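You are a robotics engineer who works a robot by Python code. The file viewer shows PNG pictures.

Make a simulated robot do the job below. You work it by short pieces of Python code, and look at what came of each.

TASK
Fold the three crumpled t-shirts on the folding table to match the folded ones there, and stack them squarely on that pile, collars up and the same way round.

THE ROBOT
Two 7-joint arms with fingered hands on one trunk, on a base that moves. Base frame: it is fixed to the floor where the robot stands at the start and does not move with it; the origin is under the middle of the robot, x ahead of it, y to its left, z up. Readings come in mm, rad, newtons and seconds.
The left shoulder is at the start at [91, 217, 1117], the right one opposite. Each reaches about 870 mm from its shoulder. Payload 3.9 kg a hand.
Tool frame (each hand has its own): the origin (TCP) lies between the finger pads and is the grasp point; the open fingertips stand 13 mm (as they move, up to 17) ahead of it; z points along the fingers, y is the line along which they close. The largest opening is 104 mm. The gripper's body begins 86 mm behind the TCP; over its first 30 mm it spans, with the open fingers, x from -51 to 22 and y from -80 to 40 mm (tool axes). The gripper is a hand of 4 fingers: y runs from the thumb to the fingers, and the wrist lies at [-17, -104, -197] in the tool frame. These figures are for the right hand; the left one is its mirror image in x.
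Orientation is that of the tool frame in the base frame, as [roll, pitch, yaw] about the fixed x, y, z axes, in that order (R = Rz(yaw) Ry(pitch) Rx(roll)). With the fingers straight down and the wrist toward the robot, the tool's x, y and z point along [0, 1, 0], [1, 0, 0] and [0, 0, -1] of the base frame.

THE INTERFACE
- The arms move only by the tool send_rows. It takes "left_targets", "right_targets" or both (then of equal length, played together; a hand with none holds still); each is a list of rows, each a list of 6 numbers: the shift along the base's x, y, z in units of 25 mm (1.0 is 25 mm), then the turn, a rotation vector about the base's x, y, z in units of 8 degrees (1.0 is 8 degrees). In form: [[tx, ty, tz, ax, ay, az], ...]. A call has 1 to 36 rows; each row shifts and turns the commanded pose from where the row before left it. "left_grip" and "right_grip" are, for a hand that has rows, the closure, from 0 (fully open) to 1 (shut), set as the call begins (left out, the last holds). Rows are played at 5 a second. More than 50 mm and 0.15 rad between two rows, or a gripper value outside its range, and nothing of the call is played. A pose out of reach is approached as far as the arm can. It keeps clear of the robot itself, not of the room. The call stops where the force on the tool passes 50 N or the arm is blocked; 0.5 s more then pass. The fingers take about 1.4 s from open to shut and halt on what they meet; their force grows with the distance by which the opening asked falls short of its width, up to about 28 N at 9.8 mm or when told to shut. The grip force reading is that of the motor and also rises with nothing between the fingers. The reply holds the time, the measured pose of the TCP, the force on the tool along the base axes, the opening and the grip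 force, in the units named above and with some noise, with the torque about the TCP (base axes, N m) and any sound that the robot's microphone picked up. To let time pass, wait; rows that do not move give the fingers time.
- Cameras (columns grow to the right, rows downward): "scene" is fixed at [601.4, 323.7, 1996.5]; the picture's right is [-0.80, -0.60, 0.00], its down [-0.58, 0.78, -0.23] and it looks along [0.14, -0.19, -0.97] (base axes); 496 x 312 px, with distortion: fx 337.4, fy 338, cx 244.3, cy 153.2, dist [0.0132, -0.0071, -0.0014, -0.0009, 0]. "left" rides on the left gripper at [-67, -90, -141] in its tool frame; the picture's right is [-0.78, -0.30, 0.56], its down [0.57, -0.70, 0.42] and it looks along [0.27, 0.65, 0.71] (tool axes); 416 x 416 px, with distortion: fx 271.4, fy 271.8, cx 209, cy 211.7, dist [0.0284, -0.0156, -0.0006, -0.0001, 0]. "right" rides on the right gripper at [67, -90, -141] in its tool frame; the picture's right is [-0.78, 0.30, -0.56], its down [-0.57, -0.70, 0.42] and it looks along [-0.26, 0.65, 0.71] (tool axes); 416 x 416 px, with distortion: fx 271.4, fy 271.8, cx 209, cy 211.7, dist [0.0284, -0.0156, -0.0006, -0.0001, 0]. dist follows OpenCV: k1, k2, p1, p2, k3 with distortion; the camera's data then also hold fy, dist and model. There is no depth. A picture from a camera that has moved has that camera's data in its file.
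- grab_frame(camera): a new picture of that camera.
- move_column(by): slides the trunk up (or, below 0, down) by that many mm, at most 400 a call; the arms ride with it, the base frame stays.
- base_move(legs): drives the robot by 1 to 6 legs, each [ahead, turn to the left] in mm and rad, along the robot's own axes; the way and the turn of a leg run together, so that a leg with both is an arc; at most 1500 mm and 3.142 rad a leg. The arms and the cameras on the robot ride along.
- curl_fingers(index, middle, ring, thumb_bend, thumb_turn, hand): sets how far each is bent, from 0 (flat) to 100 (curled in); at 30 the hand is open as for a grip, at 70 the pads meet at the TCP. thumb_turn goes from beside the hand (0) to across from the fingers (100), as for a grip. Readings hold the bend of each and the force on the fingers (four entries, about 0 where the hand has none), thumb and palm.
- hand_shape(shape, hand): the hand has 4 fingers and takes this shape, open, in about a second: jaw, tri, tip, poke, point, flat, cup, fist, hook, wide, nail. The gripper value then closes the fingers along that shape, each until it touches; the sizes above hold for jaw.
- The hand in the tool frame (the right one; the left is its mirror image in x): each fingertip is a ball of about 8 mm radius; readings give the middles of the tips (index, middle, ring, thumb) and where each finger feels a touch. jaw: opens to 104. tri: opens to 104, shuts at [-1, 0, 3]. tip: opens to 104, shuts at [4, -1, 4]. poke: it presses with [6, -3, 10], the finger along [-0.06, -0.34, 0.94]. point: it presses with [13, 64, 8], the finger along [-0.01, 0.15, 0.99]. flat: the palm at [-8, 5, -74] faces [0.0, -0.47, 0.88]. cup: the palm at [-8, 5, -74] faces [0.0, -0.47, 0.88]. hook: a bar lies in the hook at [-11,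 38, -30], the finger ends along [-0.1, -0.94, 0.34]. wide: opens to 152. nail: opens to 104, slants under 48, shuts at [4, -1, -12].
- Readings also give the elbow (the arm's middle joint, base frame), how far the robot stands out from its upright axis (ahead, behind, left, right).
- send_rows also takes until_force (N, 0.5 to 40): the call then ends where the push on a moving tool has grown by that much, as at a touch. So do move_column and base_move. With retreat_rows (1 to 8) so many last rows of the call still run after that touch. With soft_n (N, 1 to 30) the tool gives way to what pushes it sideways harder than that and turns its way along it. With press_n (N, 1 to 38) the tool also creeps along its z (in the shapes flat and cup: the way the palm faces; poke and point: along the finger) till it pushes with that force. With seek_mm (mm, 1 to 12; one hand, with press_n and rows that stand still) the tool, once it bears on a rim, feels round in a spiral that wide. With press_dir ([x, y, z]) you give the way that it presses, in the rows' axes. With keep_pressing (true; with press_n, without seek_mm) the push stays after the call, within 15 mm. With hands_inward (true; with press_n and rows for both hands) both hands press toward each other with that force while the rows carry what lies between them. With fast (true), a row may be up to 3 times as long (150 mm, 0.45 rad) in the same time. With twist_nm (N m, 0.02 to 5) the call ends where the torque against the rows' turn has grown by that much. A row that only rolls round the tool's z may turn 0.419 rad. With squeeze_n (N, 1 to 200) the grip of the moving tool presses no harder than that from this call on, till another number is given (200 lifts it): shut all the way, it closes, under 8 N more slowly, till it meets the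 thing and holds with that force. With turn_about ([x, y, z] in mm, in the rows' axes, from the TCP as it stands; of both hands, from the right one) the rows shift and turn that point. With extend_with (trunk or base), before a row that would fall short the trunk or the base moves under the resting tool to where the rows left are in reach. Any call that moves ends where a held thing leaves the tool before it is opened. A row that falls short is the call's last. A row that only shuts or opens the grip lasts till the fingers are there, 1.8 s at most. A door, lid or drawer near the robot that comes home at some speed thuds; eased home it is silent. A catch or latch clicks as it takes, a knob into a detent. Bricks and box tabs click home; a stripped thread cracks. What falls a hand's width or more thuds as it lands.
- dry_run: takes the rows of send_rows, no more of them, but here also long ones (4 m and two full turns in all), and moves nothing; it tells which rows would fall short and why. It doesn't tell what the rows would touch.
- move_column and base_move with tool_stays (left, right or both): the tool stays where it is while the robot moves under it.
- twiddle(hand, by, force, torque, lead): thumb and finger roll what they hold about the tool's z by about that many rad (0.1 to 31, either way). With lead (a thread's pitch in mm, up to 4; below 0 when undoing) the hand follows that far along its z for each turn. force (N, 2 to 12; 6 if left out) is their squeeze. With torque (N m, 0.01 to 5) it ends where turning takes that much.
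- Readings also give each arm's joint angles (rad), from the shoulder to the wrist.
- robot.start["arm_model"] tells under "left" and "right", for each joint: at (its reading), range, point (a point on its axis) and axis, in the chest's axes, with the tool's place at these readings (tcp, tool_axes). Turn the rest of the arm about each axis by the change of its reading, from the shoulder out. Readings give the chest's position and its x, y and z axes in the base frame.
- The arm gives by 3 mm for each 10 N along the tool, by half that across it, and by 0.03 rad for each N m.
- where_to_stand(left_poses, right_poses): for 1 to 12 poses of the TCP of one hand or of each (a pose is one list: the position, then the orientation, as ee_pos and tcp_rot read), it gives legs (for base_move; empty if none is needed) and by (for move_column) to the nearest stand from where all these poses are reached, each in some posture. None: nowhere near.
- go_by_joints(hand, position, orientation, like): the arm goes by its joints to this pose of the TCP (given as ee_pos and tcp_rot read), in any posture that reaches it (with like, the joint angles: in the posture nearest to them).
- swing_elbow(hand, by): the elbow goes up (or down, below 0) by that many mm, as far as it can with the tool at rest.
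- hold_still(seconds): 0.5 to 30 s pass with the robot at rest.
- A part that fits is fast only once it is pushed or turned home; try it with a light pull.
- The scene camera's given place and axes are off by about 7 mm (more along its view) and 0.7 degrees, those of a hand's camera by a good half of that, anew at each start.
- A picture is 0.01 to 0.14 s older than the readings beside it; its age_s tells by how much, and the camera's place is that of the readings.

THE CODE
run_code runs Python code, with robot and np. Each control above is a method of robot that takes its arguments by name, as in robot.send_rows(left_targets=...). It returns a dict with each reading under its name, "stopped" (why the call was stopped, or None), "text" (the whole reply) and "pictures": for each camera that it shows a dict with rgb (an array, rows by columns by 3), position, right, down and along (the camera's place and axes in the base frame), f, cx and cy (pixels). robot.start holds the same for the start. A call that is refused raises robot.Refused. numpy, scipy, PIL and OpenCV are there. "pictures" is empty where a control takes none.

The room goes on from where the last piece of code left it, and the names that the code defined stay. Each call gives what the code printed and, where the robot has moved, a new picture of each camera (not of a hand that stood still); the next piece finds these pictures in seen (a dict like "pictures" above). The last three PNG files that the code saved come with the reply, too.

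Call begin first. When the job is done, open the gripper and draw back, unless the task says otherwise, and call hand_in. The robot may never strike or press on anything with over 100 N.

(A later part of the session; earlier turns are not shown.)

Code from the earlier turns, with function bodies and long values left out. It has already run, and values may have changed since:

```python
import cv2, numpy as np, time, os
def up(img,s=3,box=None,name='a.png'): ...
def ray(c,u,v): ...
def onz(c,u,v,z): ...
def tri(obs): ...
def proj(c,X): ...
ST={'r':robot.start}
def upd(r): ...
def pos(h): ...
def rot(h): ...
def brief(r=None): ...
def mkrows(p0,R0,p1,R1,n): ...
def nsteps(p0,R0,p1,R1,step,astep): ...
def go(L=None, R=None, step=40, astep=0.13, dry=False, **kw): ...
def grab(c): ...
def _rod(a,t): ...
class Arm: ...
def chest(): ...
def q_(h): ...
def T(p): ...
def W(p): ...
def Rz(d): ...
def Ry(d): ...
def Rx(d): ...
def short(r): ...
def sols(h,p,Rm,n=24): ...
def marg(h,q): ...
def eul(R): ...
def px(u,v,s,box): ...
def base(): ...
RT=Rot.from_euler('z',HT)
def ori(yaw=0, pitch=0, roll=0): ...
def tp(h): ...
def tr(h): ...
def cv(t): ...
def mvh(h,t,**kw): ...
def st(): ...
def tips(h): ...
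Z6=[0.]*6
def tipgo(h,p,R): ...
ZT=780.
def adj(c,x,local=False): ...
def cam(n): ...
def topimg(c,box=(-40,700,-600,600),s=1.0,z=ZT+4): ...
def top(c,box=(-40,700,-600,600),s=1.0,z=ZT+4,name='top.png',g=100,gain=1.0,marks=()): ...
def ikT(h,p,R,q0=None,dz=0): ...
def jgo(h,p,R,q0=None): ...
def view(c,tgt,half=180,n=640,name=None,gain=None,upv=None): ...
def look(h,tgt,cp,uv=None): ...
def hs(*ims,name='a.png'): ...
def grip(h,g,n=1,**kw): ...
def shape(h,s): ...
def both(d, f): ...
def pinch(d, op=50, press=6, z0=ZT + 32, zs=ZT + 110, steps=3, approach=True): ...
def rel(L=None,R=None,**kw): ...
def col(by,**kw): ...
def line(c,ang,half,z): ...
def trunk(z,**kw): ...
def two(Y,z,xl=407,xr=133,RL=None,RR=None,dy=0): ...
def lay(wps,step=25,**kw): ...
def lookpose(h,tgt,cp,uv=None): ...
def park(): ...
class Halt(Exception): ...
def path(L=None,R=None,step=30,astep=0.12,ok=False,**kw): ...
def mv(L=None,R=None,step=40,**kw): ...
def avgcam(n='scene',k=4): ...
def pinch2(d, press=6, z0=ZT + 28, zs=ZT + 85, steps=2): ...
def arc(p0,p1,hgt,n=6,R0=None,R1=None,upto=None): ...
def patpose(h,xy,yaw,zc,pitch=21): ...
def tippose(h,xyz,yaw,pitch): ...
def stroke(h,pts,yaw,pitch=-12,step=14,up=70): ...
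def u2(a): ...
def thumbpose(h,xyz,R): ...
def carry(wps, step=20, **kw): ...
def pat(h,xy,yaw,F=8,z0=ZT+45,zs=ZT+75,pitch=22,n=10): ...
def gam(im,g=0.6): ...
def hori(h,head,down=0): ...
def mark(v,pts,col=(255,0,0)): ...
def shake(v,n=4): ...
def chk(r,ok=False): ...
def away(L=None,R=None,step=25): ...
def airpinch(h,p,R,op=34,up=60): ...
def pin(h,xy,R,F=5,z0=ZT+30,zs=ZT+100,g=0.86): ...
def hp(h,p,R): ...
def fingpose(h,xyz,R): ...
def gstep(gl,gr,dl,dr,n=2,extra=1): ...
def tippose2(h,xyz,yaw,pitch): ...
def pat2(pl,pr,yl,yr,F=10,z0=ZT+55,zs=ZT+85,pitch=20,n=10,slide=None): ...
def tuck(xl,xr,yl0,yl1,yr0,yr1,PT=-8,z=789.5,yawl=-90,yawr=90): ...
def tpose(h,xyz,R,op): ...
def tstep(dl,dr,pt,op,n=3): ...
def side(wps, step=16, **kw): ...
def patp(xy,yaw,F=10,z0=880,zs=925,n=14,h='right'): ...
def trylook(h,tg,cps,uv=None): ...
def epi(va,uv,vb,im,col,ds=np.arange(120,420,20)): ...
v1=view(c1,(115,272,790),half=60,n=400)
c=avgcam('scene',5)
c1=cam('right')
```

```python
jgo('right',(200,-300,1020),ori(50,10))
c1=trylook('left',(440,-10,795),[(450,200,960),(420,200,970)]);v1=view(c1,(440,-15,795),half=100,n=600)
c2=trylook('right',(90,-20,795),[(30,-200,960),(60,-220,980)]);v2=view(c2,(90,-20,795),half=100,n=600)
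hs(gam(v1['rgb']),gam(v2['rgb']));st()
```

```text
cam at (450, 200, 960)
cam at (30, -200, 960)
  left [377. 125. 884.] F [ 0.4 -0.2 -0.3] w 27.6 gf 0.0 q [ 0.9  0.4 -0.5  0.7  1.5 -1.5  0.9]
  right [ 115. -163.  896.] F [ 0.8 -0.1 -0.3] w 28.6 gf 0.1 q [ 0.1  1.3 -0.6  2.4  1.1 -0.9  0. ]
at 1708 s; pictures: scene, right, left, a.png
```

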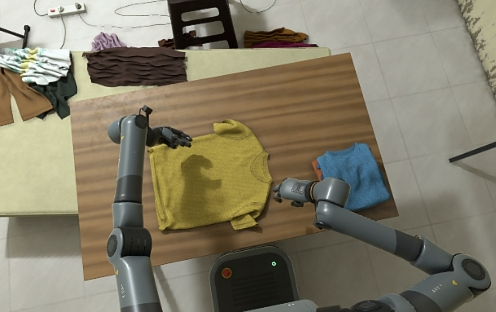

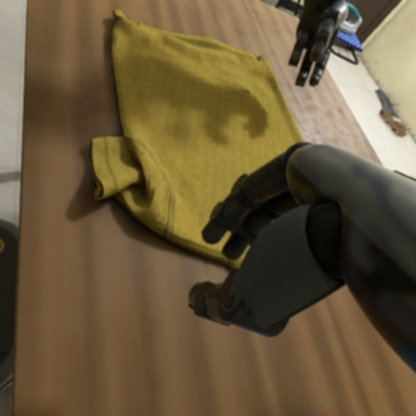

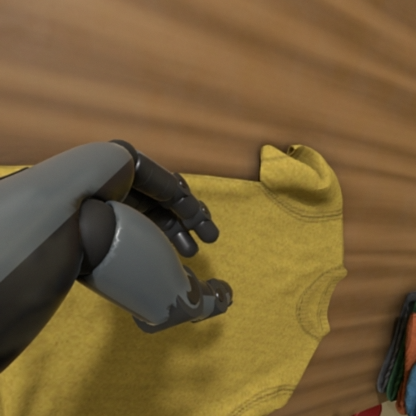

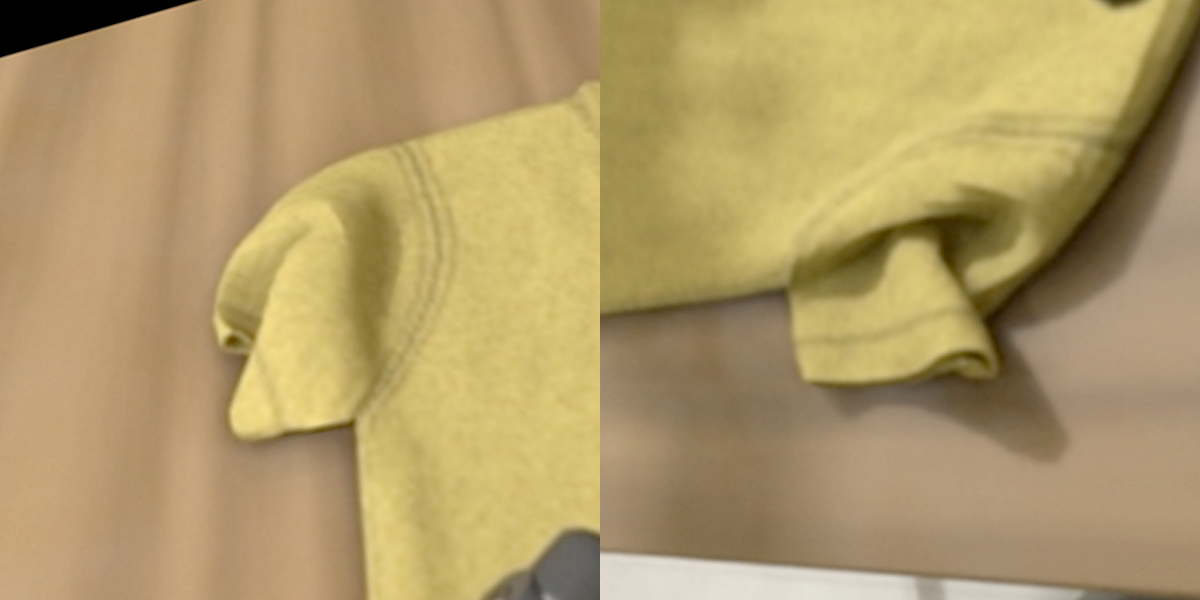

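```python
mv(L=([300,200,930],ori(-70,0)))
jgo('left',(220,150,930),ori(-80,0))
shape('right','flat');trunk(1280,tool_stays='both')
pin('left',(165,45),ori(-85,0),F=8,z0=ZT+24,zs=ZT+70)
def stroke2(h,pts,yaw,pitch=-12,step=12,up=60):
    p0=np.array(pts[0],float);p1=np.array(pts[-1],float)
    mvh(h,tippose2(h,p0+[0,0,up],yaw,pitch))
    path(**{('L' if h=='left' else 'R'):[tippose2(h,p,yaw,pitch) for p in pts]},step=step)
    r=ST['r'];print('end',r[h+'_ft_force'])
    mvh(h,tippose2(h,p1+[0,0,up],yaw,pitch),step=20)
stroke2('right',[(150,-32,792),(90,-22,791),(20,0,790)],70,pitch=-5)
c=avgcam('scene',3);i1=top(c,box=(-30,250,-150,130),s=2.2,g=50,name=None,gain=1.1);hs(i1,gam(view(cam('left'),(70,-15,790),half=100,n=600)['rgb']));st()
```

```text
pin [165.  44. 793.]
end [-0.6, -0.8, 1.6]
  left [164.  43. 794.] F [-0.4 -1.   9.1] w 11.9 gf 1.8 q [ 0.3  0.7 -0.9  1.8  1.1 -0.9 -0.7]
  right [-29. -97. 839.] F [ 0.3 -0.4  0. ] w 0.0 gf 0.0 q [-0.2  1.1 -1.   2.5  0.4 -0.9 -0.1]
at 1729 s; pictures: scene, right, left, a.png
```

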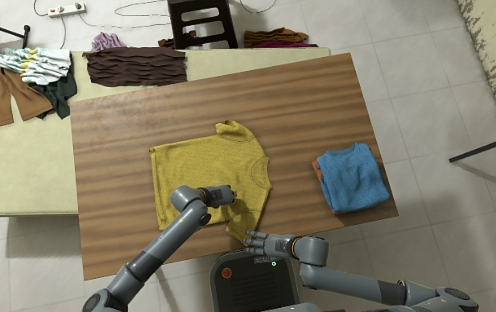

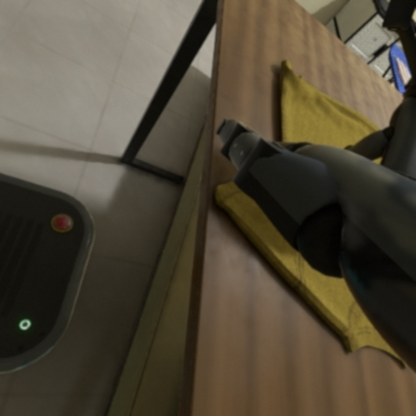

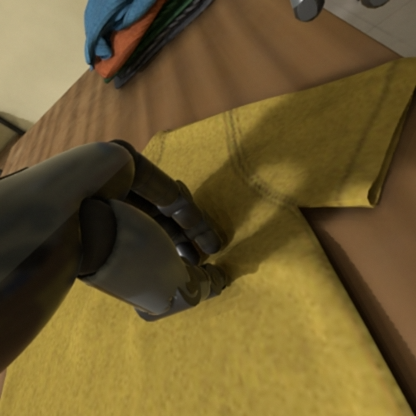

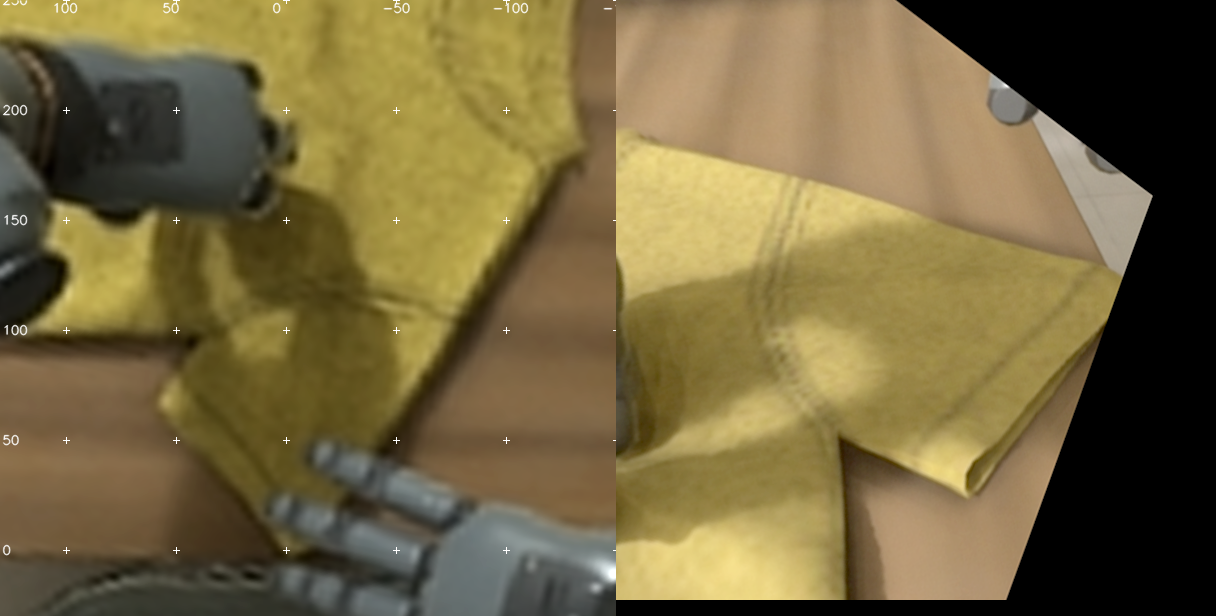

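```python
away(L=[0,0,60],step=15);away(R=[60,-20,60])
mv(R=tippose2('right',(300,-90,900),55,-5),L=([330,100,870],ori(-75,0)))
trunk(1190,tool_stays='both')
pin('left',(352,52),ori(-75,0),F=8,z0=ZT+24,zs=ZT+70)
stroke2('right',[(372,-32,792),(440,-22,791),(525,-8,790)],55,pitch=-5)
c=avgcam('scene',3);i1=top(c,box=(300,580,-150,130),s=2.2,g=50,name=None,gain=1.1);hs(i1,gam(view(cam('left'),(450,-15,790),half=100,n=600)['rgb']));st()
```

```text
pin [352.  52. 794.]
  ! right hand out of reach, approached as far as the arm can: row 19 (row 19: the arm is stretched; short by 7.0 mm and 0.0 rad)
  left [353.  52. 794.] F [-1.2 -0.2  8.8] w 13.0 gf 0.1 q [ 0.8  0.5 -0.8  1.3  1.3 -1.  -0.7]
  right [450. -87. 779.] F [-0.3 -0.1  0.3] w 0.0 gf 0.1 q [ 1.1  0.1 -0.5  0.4  1.1 -1.  -0.8]
Traceback (most recent call last):
  File "code192", line 6, in <module>
    stroke2('right',[(372,-32,792),(440,-22,791),(525,-8,790)],55,pitch=-5)
    ~~~~~~~^^^^^^^^^^^^^^^^^^^^^^^^^^^^^^^^^^^^^^^^^^^^^^^^^^^^^^^^^^^^^^^^
  File "code191", line 9, in stroke2
    path(**{('L' if h=='left' else 'R'):[tippose2(h,p,yaw,pitch) for p in pts]},step=step)
    ~~~~^^^^^^^^^^^^^^^^^^^^^^^^^^^^^^^^^^^^^^^^^^^^^^^^^^^^^^^^^^^^^^^^^^^^^^^^^^^^^^^^^^
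  File "code48", line 23, in path
    r=chk(upd(robot.send_rows(**{h+'_targets':v[i:i+36] for h,v in rows.items()},**kw)),ok)
  File "code98", line 6, in chk
    if (m or r['stopped']) and not ok: st();raise Halt('fell short or stopped')
                                            ^^^^^^^^^^^^^^^^^^^^^^^^^^^^^^^^^^^
Halt: fell short or stopped
at 1748 s; pictures: scene, right, left
```

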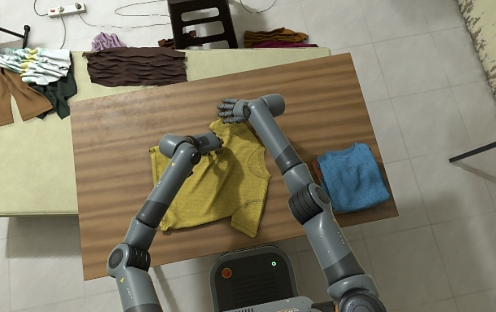

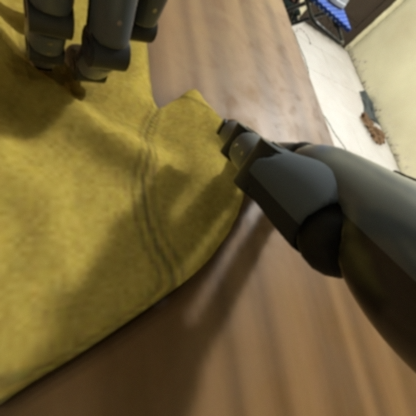

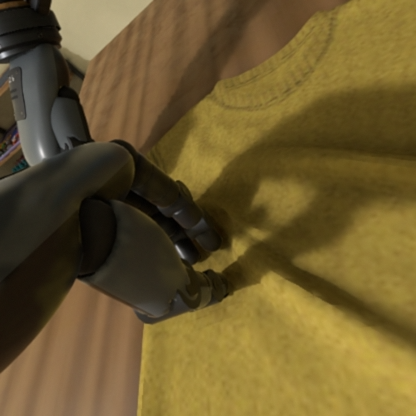

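```python
away(R=[-10,0,60],step=15);away(L=[0,0,60],step=15)
mv(L=([300,380,930],ori(-50,10)),R=([250,-300,1000],ori(50,10)))
c=avgcam('scene',5);top(c,box=(-20,560,-220,340),s=1.7,g=50,name='top2.png',gain=1.1);st()
```

```text
left [300. 379. 930.] F [ 0.4  0.3 -0.1] w 15.0 gf 0.1 q [ 0.2  1.2 -0.   1.7  1.7 -1.1 -0.8]
  right [ 249. -299. 1001.] F [ 0.3 -0.  -0.6] w 0.0 gf 0.1 q [ 0.3  0.5  0.3  2.1  1.2 -1.7 -0.5]
at 1754 s; pictures: scene, right, left, top2.png
```

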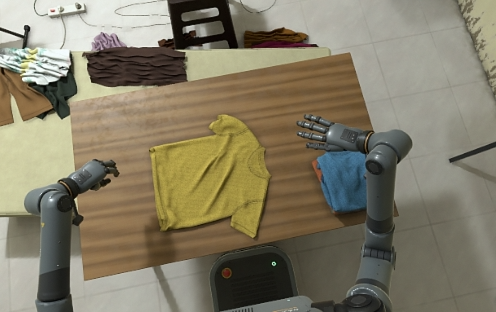

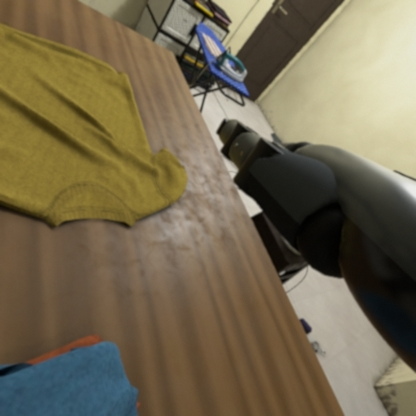

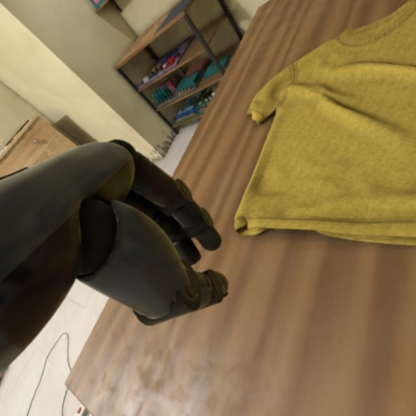

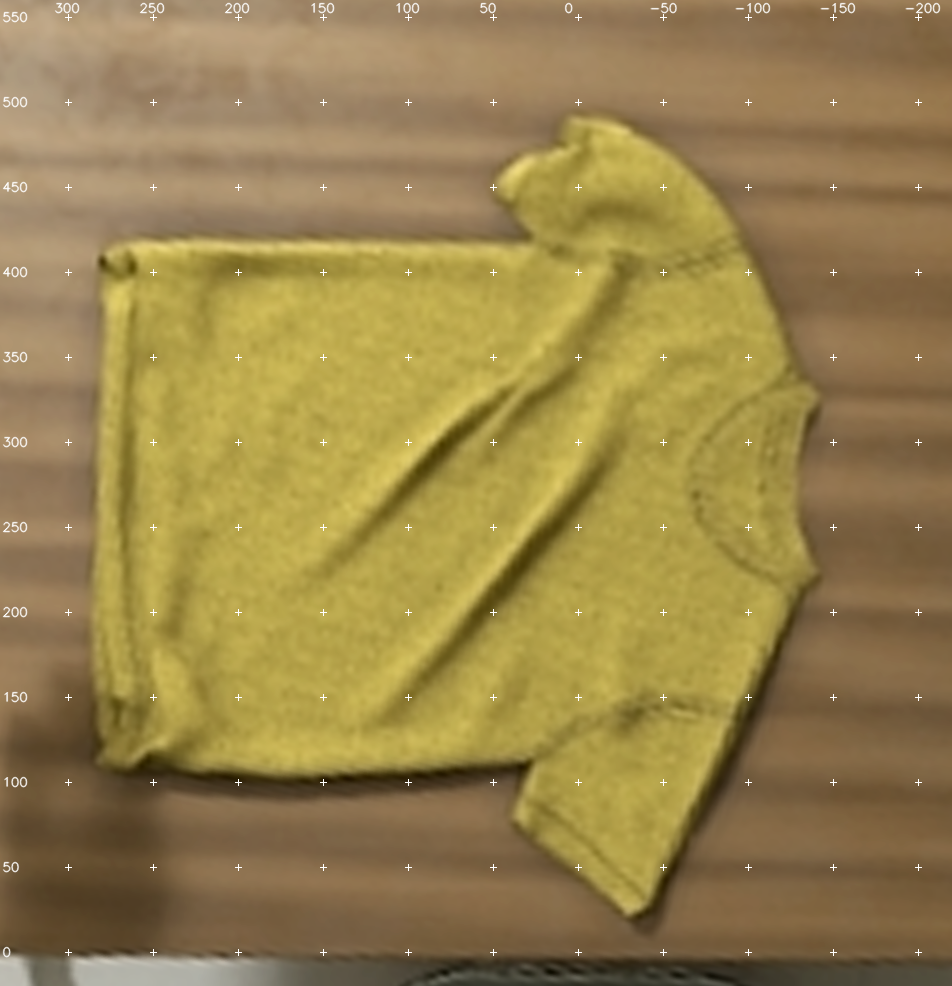

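```python
trunk(1230,tool_stays='both')
pin('left',(372,150),ori(-70,0),F=8,z0=ZT+24,zs=ZT+70)
stroke2('right',[(335,85,793),(240,5,792),(140,-70,792)],45,pitch=-10)
away(L=[0,0,60],step=15)
mv(L=([300,380,930],ori(-50,10)),R=([250,-300,1000],ori(50,10)))
c=avgcam('scene',5);top(c,box=(-20,560,-220,340),s=1.7,g=50,name='top2.png',gain=1.1);st()
```

```text
pin [372. 153. 794.]
end [-0.7, -0.4, 0.3]
  left [302. 378. 929.] F [-0.4 -0.1  0.5] w 16.7 gf 0.0 q [ 0.2  1.1 -0.1  1.6  1.7 -1.1 -0.8]
  right [ 250. -303. 1000.] F [0.8 0.  0.1] w 0.0 gf 0.0 q [ 0.1  0.8  0.1  2.1  1.4 -1.4 -0.5]
at 1775 s; pictures: scene, top2.png
```

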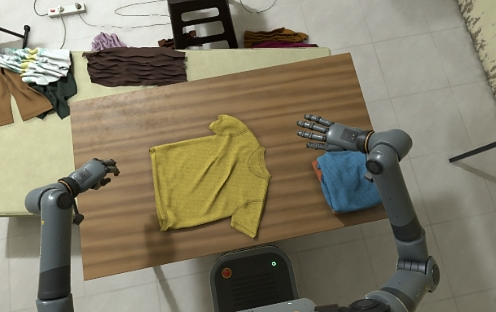

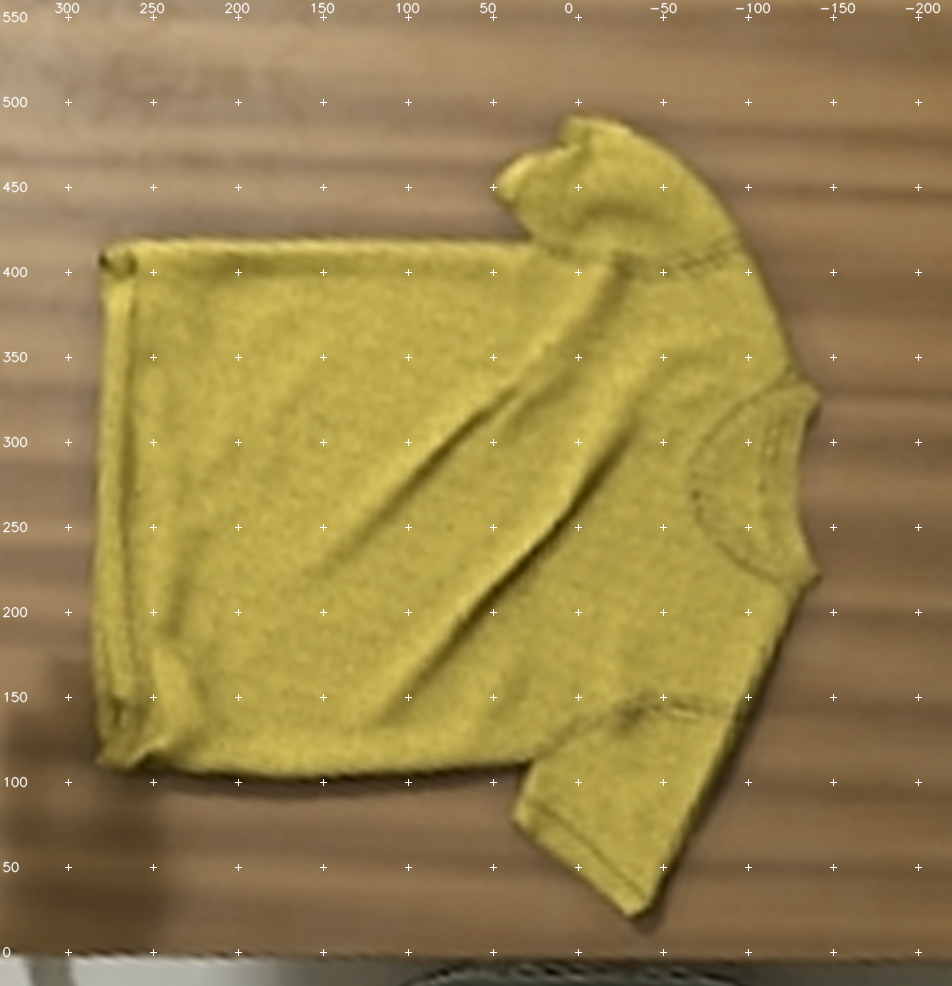

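```python
pin('left',(385,130),ori(-70,0),F=8,z0=ZT+24,zs=ZT+70)
def drag(h,xy,d,yaw,pitch=-10,F=2.5,z0=796,up=55):
    mvh(h,tippose2(h,[*xy,z0+up],yaw,pitch));mvh(h,tippose2(h,[*xy,z0],yaw,pitch),step=20)
    r=upd(robot.send_rows(**{h+'_targets':[Z6]*6},press_n=F,press_dir=[0,0,-1]));print('tips',tips(h)[:3,2].round(),r[h+'_ft_force'])
    k=int(np.ceil(np.linalg.norm(d)/7));s=RT.apply([*d,0])/25/k
    r=upd(robot.send_rows(**{h+'_targets':[[*map(float,s),0,0,0]]*k},press_n=F,press_dir=[0,0,-1]));short(r);print(r[h+'_ft_force'])
    away(**{('L' if h=='left' else 'R'):[0,0,up]},step=18)
drag('right',(175,-45),(-22,-12),45)
away(L=[0,0,60],step=15)
mv(L=([300,380,930],ori(-50,10)),R=([250,-300,1000],ori(50,10)))
c=avgcam('scene',5);top(c,box=(-20,560,-220,340),s=1.7,g=50,name='top2.png',gain=1.1);st()
```

```text
pin [386. 130. 794.]
tips [795. 792. 799.] [0.4, -0.9, -0.6]
[0.7, -0.3, 0.9]
  left [302. 378. 930.] F [-0.3  0.2 -0.4] w 13.7 gf 0.1 q [ 0.2  1.1 -0.1  1.6  1.7 -1.1 -0.8]
  right [ 249. -300. 1000.] F [-0.2 -0.6 -0.8] w 0.0 gf 0.1 q [ 0.1  0.9  0.1  2.1  1.4 -1.3 -0.5]
at 1792 s; pictures: scene, left, top2.png
```

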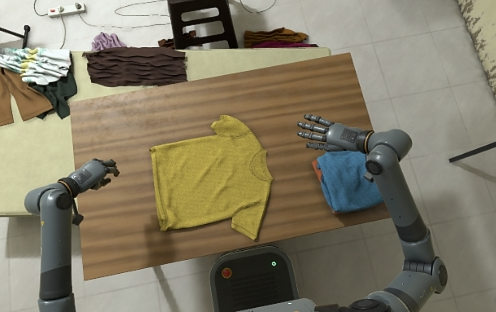

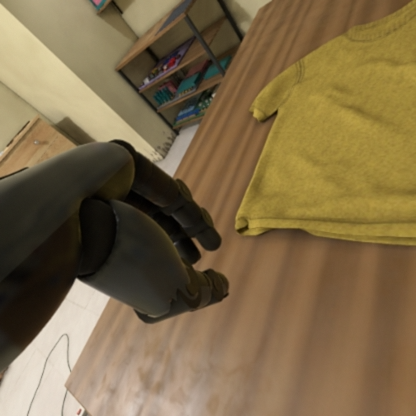

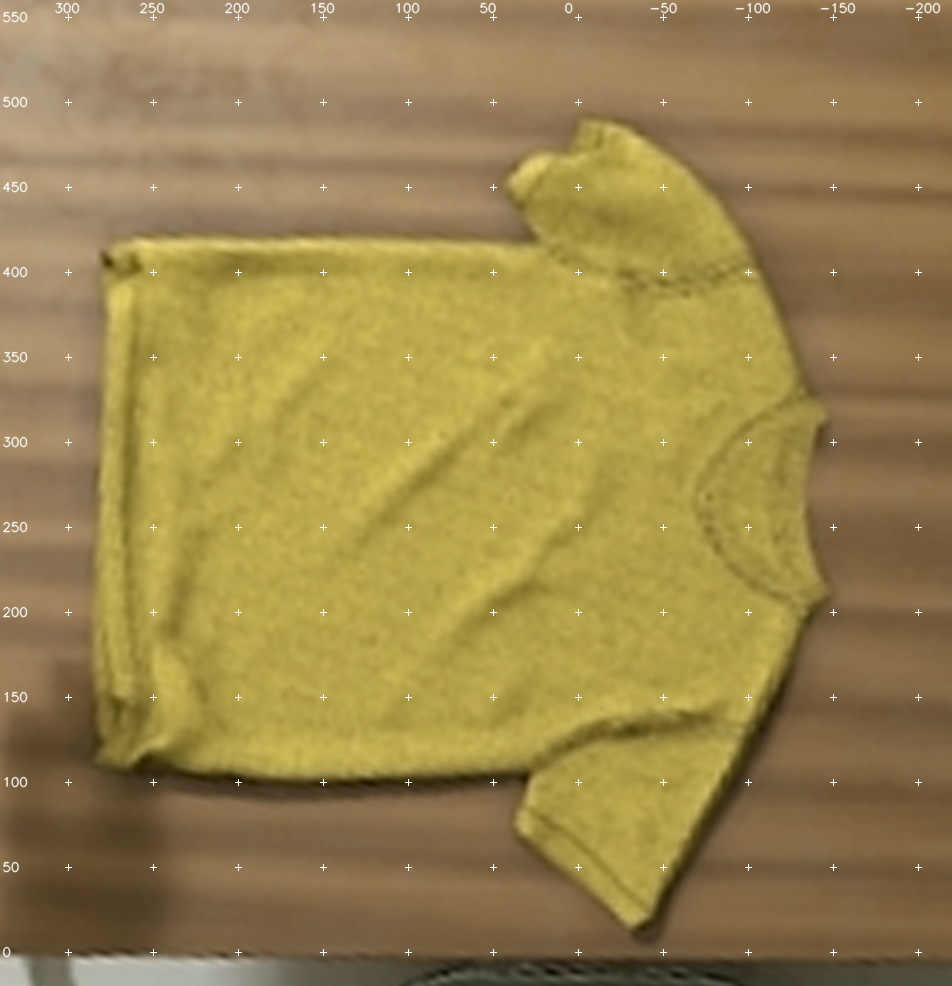

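```python
shape('right','tri');trunk(1150,tool_stays='both')
jgo('right',(380,-120,930),ori(15,0))
mv(L=([390,260,900],ori(-10,0)))
pinch2({'left':dict(p=(415,243),R=ori(-10,0),op=28,sh=(-8,0)),'right':dict(p=(467,-38),R=ori(0,0),op=36,sh=(-9,0))},z0=ZT+26,zs=ZT+75)
rel(L=[-3,0,16],R=[-5,0,28],step=10);st()
hs(gam(cam('left')['rgb']),gam(cam('right')['rgb']))
```

```text
pressed {'left': [415.0, 241.0, 794.0], 'right': [465.0, -37.0, 795.0]}
shut {'left': ([406.0, 241.0, 793.0], 3.6, 28.0), 'right': ([456.0, -39.0, 792.0], 3.1, 28.6)}
  left [403. 242. 805.] F [-0.1 -0.1 -0.5] w 3.5 gf 27.8 q [ 0.6  0.8 -0.6  1.6  0.7 -1.   0.5]
  right [450. -38. 814.] F [-0.1  0.6 -0.7] w 1.5 gf 27.9 q [ 0.9  0.3 -0.9  1.1  0.4 -1.1  0.9]
at 1809 s; pictures: scene, right, left, a.png
```

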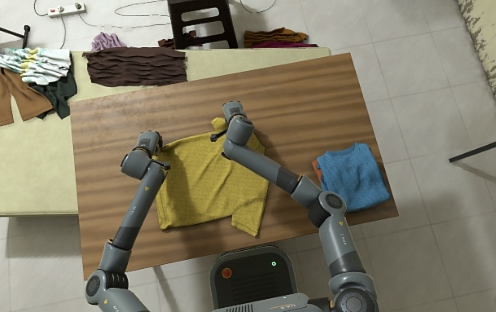

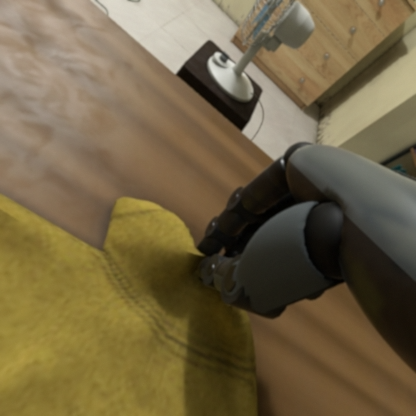

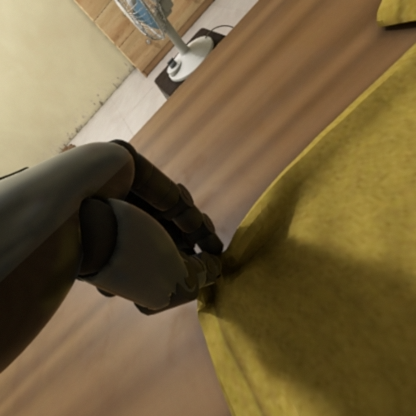

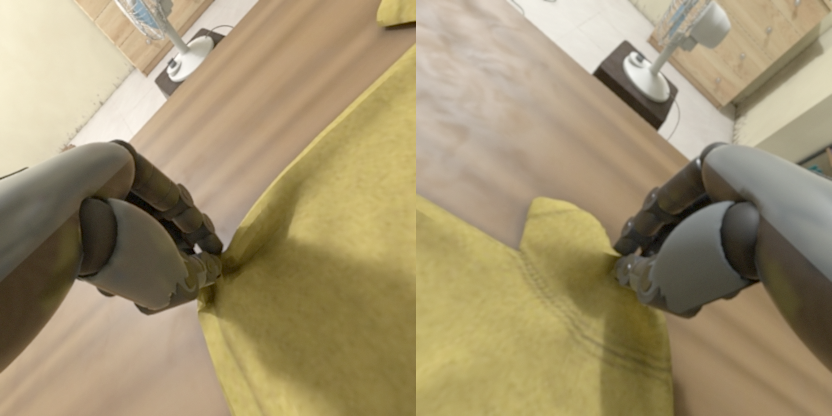

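```python
Lw=arc((406,242,797),(303,244,803),38,n=6)[1:];Rw=arc((456,-39,797),(268,-41,804),78,n=6)[1:]
Lw[0]=(np.array([385,242,832.]),None)
path(L=Lw,R=Rw,step=14);st()
c=avgcam('scene',3);top(c,box=(-20,560,-220,340),s=1.5,g=50,name='top2.png',gain=1.1);
```

```text
left [304. 242. 801.] F [0.4 0.1 0.2] w 3.5 gf 27.6 q [ 0.2  1.  -0.5  2.   0.6 -1.1  0.6]
  right [269. -41. 806.] F [ 0.1 -0.6  1.4] w 0.0 gf 28.1 q [ 0.6  0.5 -1.   1.9  0.2 -1.4  1.2]
at 1814 s; pictures: scene, right, left, top2.png
```

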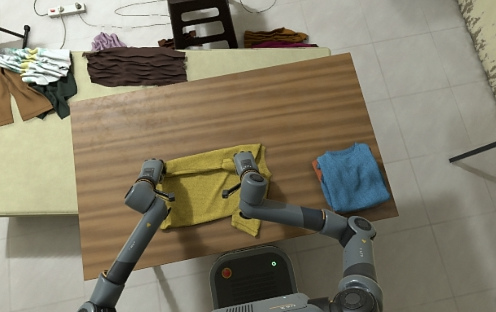

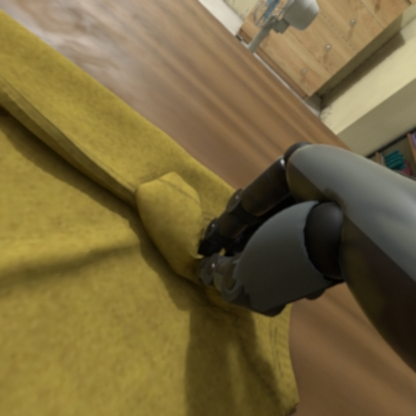

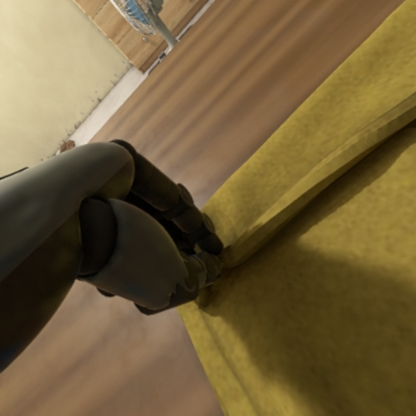

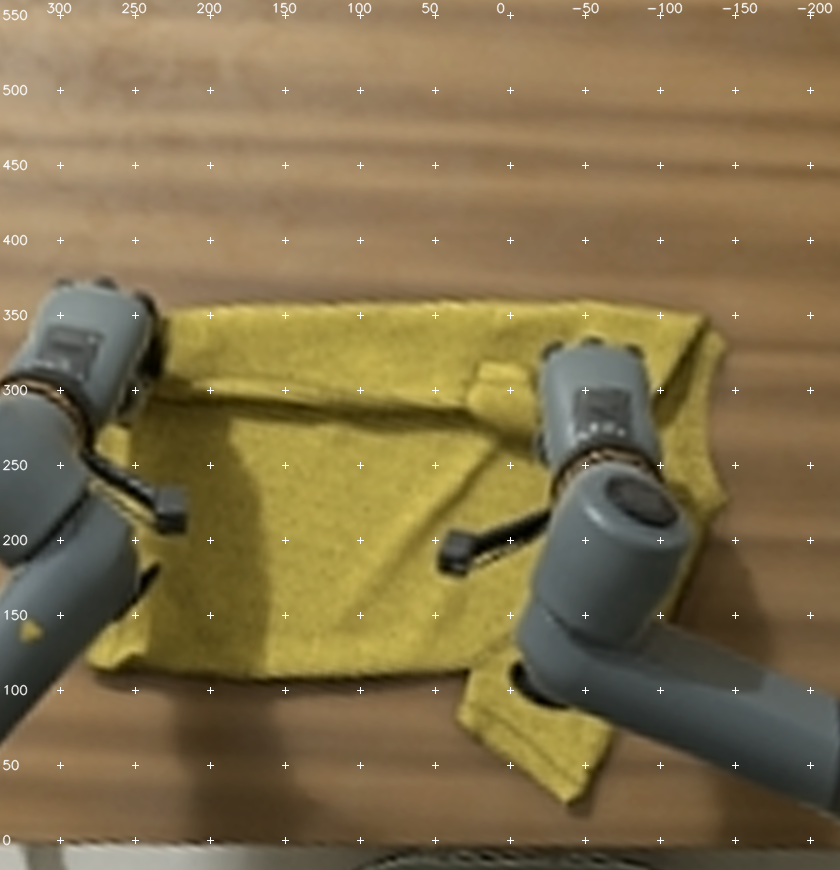

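```python
rel(L=[5,0,0],R=[17,0,2],step=6)
grip('both',.72,n=3)
away(L=[-25,0,3],R=[-28,0,2],step=8)
away(L=[-5,0,45],R=[-5,0,45],step=15)
hs(gam(cam('left')['rgb']),gam(cam('right')['rgb']));st()
```

```text
left [278. 243. 850.] F [ 0.3  0.1 -0.5] w 28.8 gf 0.0 q [ 0.2  1.1 -0.4  2.1  0.6 -1.1  0.7]
  right [253. -41. 856.] F [ 0.5  0.8 -1. ] w 30.3 gf 0.0 q [ 0.6  0.6 -0.9  2.1  0.2 -1.6  1.2]
at 1822 s; pictures: scene, right, left, a.png
```

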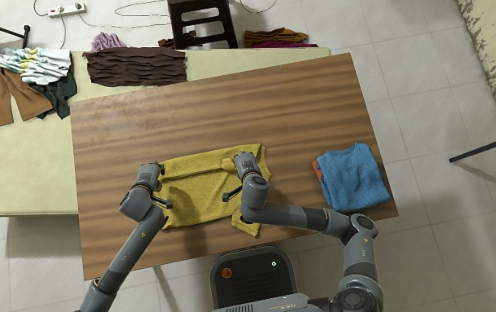

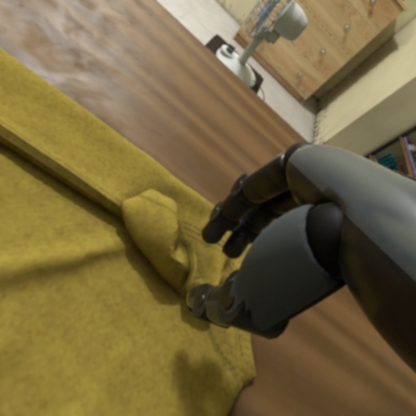

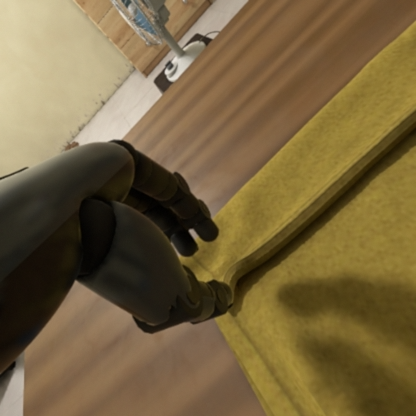

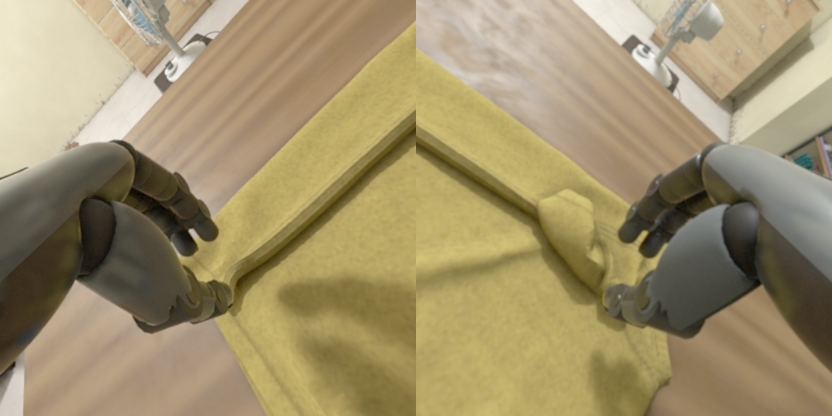

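```python
away(L=[0,0,30],R=[0,0,30],step=15);i1=gam(cam('left')['rgb']);i2=gam(cam('right')['rgb'])
mv(L=([300,380,930],ori(-50,10)),R=([250,-300,1000],ori(50,10)))
c=avgcam('scene',5);top(c,box=(-20,450,-220,340),s=1.7,g=50,name='top2.png',gain=1.1);st()
```

```text
left [303. 379. 931.] F [ 0.4  0.6 -1.8] w 28.8 gf 0.0 q [ 0.2  1.2  0.   1.7  1.8 -1.2 -0.7]
  right [ 249. -300. 1001.] F [-0.1 -0.8 -0.9] w 30.3 gf 0.1 q [ 0.2  1.2  0.1  2.1  1.6 -1.3 -0.3]
at 1825 s; pictures: scene, right, left, top2.png
```

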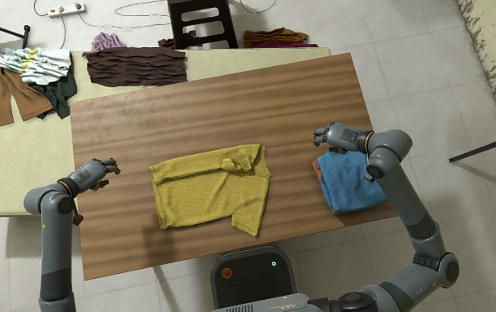

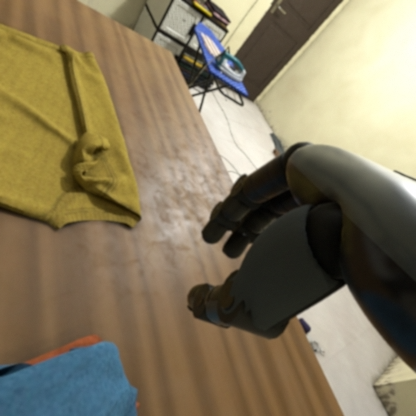

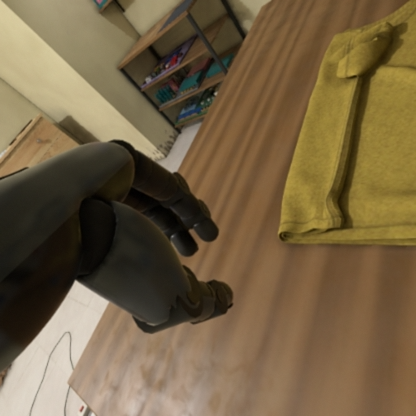

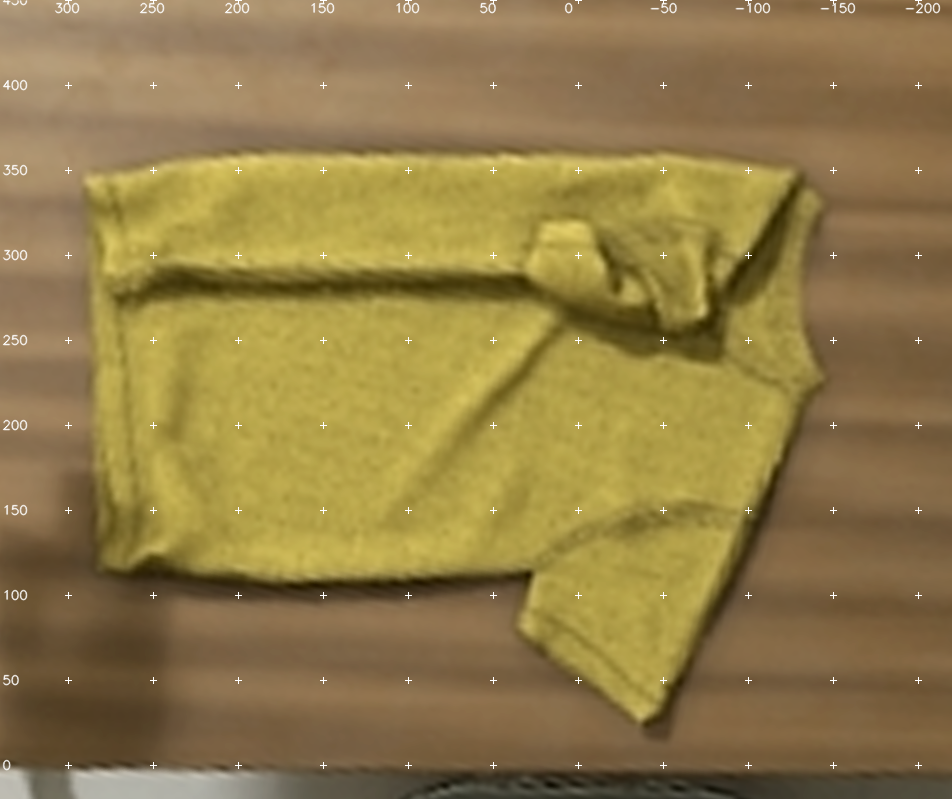

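```python
shape('right','flat');trunk(1220,tool_stays='both')
pin('left',(328,62),ori(-75,0),F=8,z0=ZT+30,zs=ZT+80)
stroke2('right',[(338,-28,796),(290,-24,795),(205,-14,793)],35,pitch=-10)
away(L=[0,0,60],step=15)
mv(L=([300,330,930],ori(-50,10)),R=([220,-280,980],ori(50,10)))
c=avgcam('scene',5);top(c,box=(-20,450,-220,340),s=1.7,g=50,name='top2.png',gain=1.1);st()
```

```text
pin [330.  61. 796.]
end [0.7, -1.0, 2.1]
  left [300. 329. 930.] F [-0.6  0.2  0.7] w 15.2 gf 0.0 q [ 0.2  1.1 -0.1  1.8  1.6 -1.  -0.7]
  right [ 217. -280.  979.] F [ 0.3 -0.4  0.2] w 0.0 gf 0.0 q [-0.1  1.2  0.   2.2  1.5 -1.  -0.4]
at 1846 s; pictures: scene, right, left, top2.png
```

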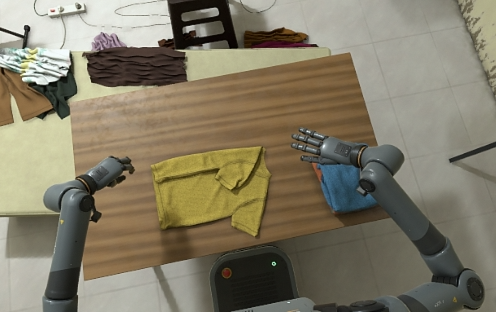

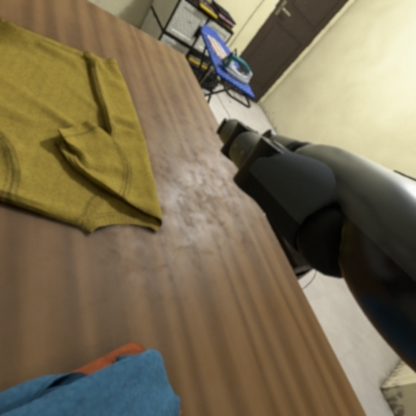

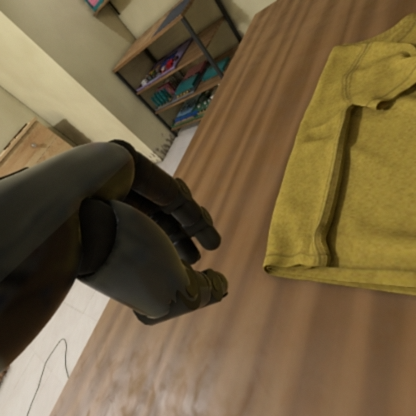

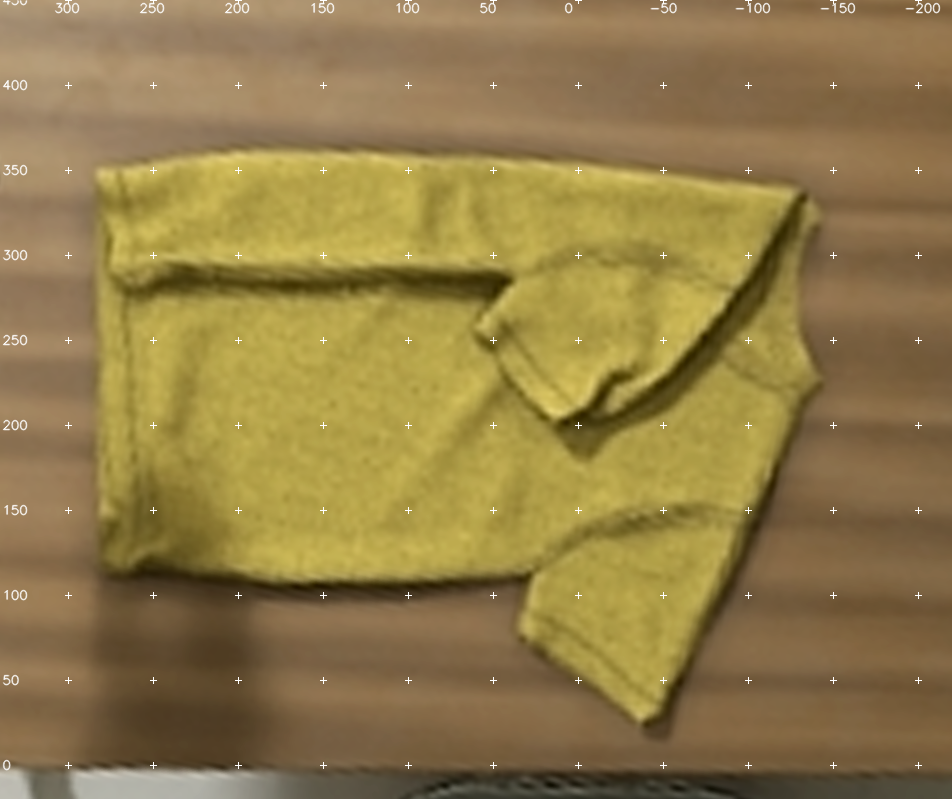

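```python
shape('right','tri');shape('left','flat')
pin('right',(222,-100),ori(35,0),F=10,z0=ZT+24,zs=ZT+80)
drag('left',(292,-58),(44,-8),-70,pitch=-14,F=3,z0=797)
away(R=[0,0,60],step=15)
mv(L=([280,280,930],ori(-50,10)),R=([220,-280,980],ori(50,10)))
c=avgcam('scene',5);top(c,box=(-20,450,-220,340),s=1.7,g=50,name='top2.png',gain=1.1);st()
```

```text
pin [ 222. -102.  794.]
tips [799. 793. 798.] [-0.1, 0.1, 1.1]
[-1.2, 0.9, 2.6]
  left [279. 280. 931.] F [ 0.4  0.3 -0.4] w 0.3 gf 0.1 q [ 0.1  1.1 -0.2  2.   1.5 -0.9 -0.5]
  right [ 223. -279.  978.] F [ 0.1 -0.4 -0.4] w 14.9 gf 0.1 q [-0.   1.3  0.   2.2  1.6 -0.9 -0.4]
at 1867 s; pictures: scene, right, left, top2.png
```

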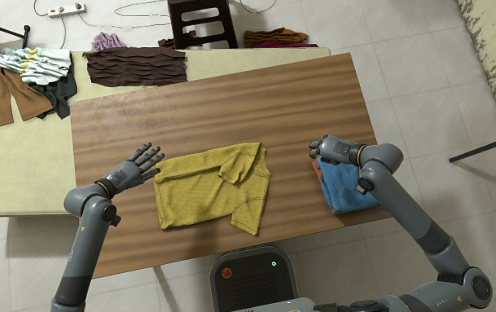

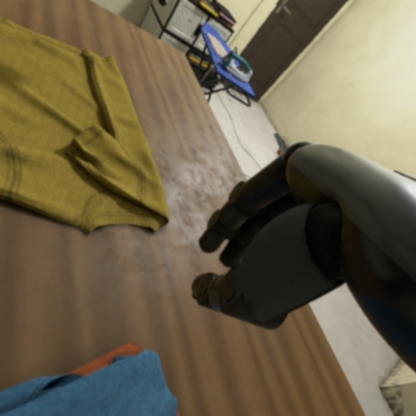

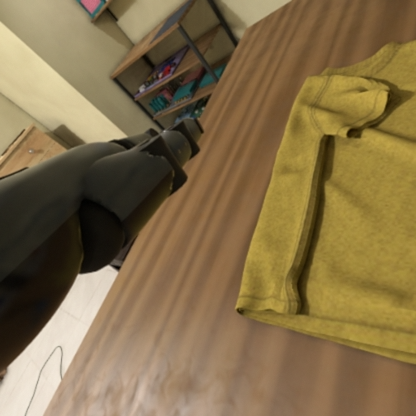

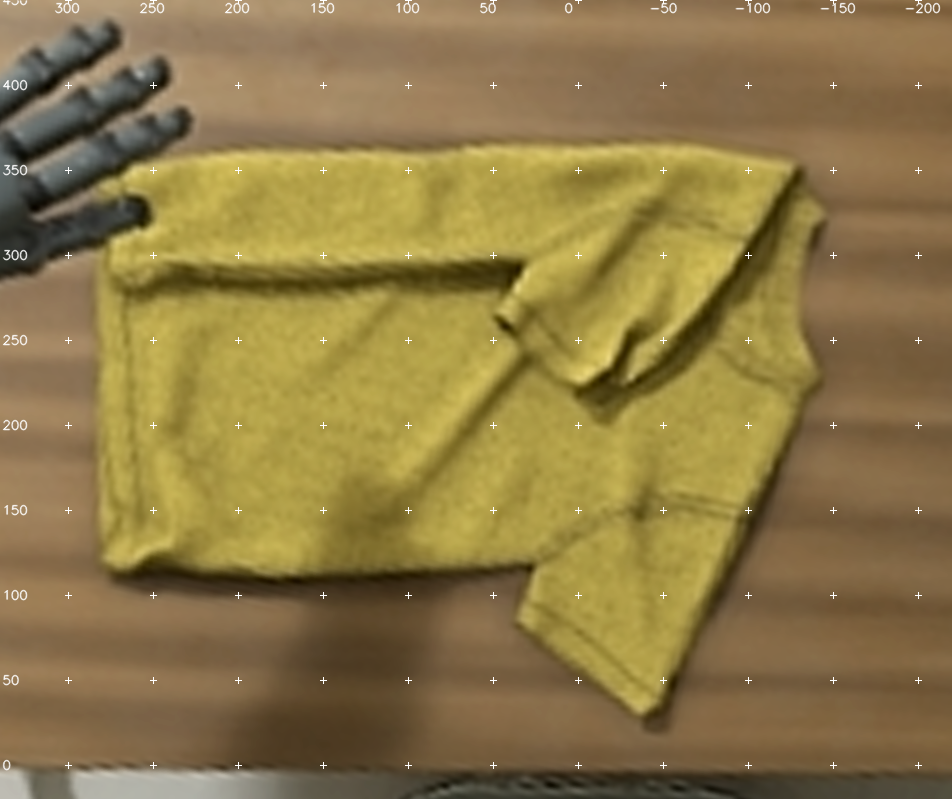

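```python
shape('left','tri');trunk(1280,tool_stays='both')
mv(L=([140,250,900],ori(-15,0)),R=([110,-90,900],ori(15,0)))
pinch2({'left':dict(p=(119,240),R=ori(-12,0),op=28,sh=(8,0)),'right':dict(p=(68,-42),R=ori(15,0),op=32,sh=(8,0))},z0=ZT+26,zs=ZT+75)
rel(L=[5,0,15],R=[10,0,25],step=10);st()
hs(gam(cam('left')['rgb']),gam(cam('right')['rgb']))
```

```text
pressed {'left': [120.0, 240.0, 793.0], 'right': [66.0, -43.0, 794.0]}
shut {'left': ([127.0, 239.0, 794.0], 3.1, 27.6), 'right': ([73.0, -43.0, 794.0], 2.4, 27.9)}
  left [132. 240. 804.] F [-0.1 -0.2  0.3] w 1.6 gf 28.1 q [-0.4  0.7 -0.4  2.1  0.1 -0.8  0.5]
  right [ 84. -43. 814.] F [ 0.4 -1.  -0.3] w 0.2 gf 27.8 q [-0.2  0.5 -1.   2.1 -0.4 -1.1  0.8]
at 1881 s; pictures: scene, right, left, a.png
```

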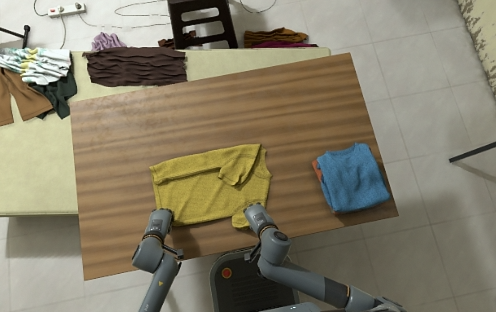

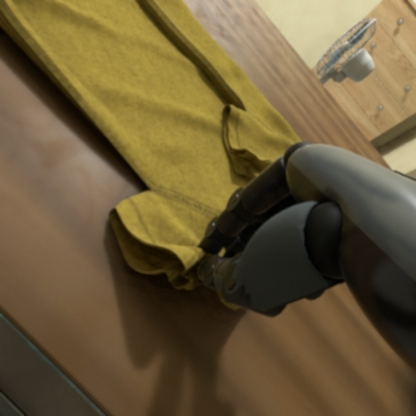

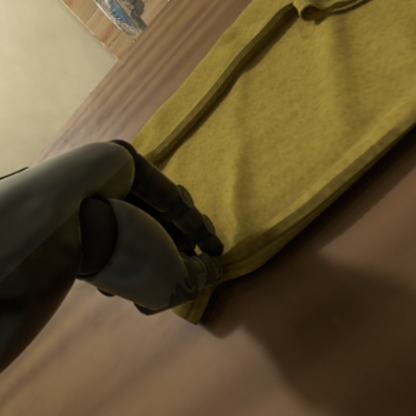

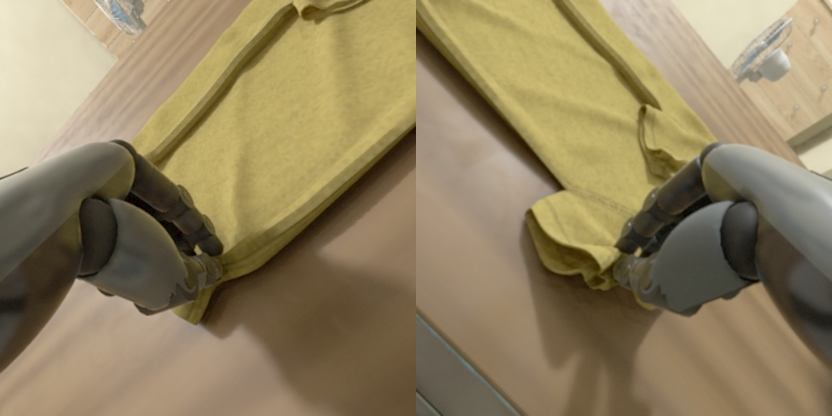

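```python
Lw=[([152,240,824],None),([180,241,834],None),([208,241,829],None),([226,242,815],None),([233,242,803],None)]
Rw=[([120,-43,845],None),([165,-43,866],None),([210,-43,860],None),([245,-43,836],None),([258,-43,814],None)]
path(L=Lw,R=Rw,step=14);st()
c=avgcam('scene',3);top(c,box=(-20,450,-220,340),s=1.7,g=50,name='top2.png',gain=1.1);
```

```text
left [234. 243. 805.] F [-0.2 -0.8 -0.6] w 1.3 gf 28.2 q [-0.1  0.7 -0.5  1.9  0.3 -0.9  0.4]
  right [258. -44. 813.] F [-0.8  0.1 -0.5] w 0.2 gf 28.3 q [ 0.2  0.3 -0.8  1.7 -0.  -1.1  0.7]
at 1886 s; pictures: scene, right, left, top2.png
```

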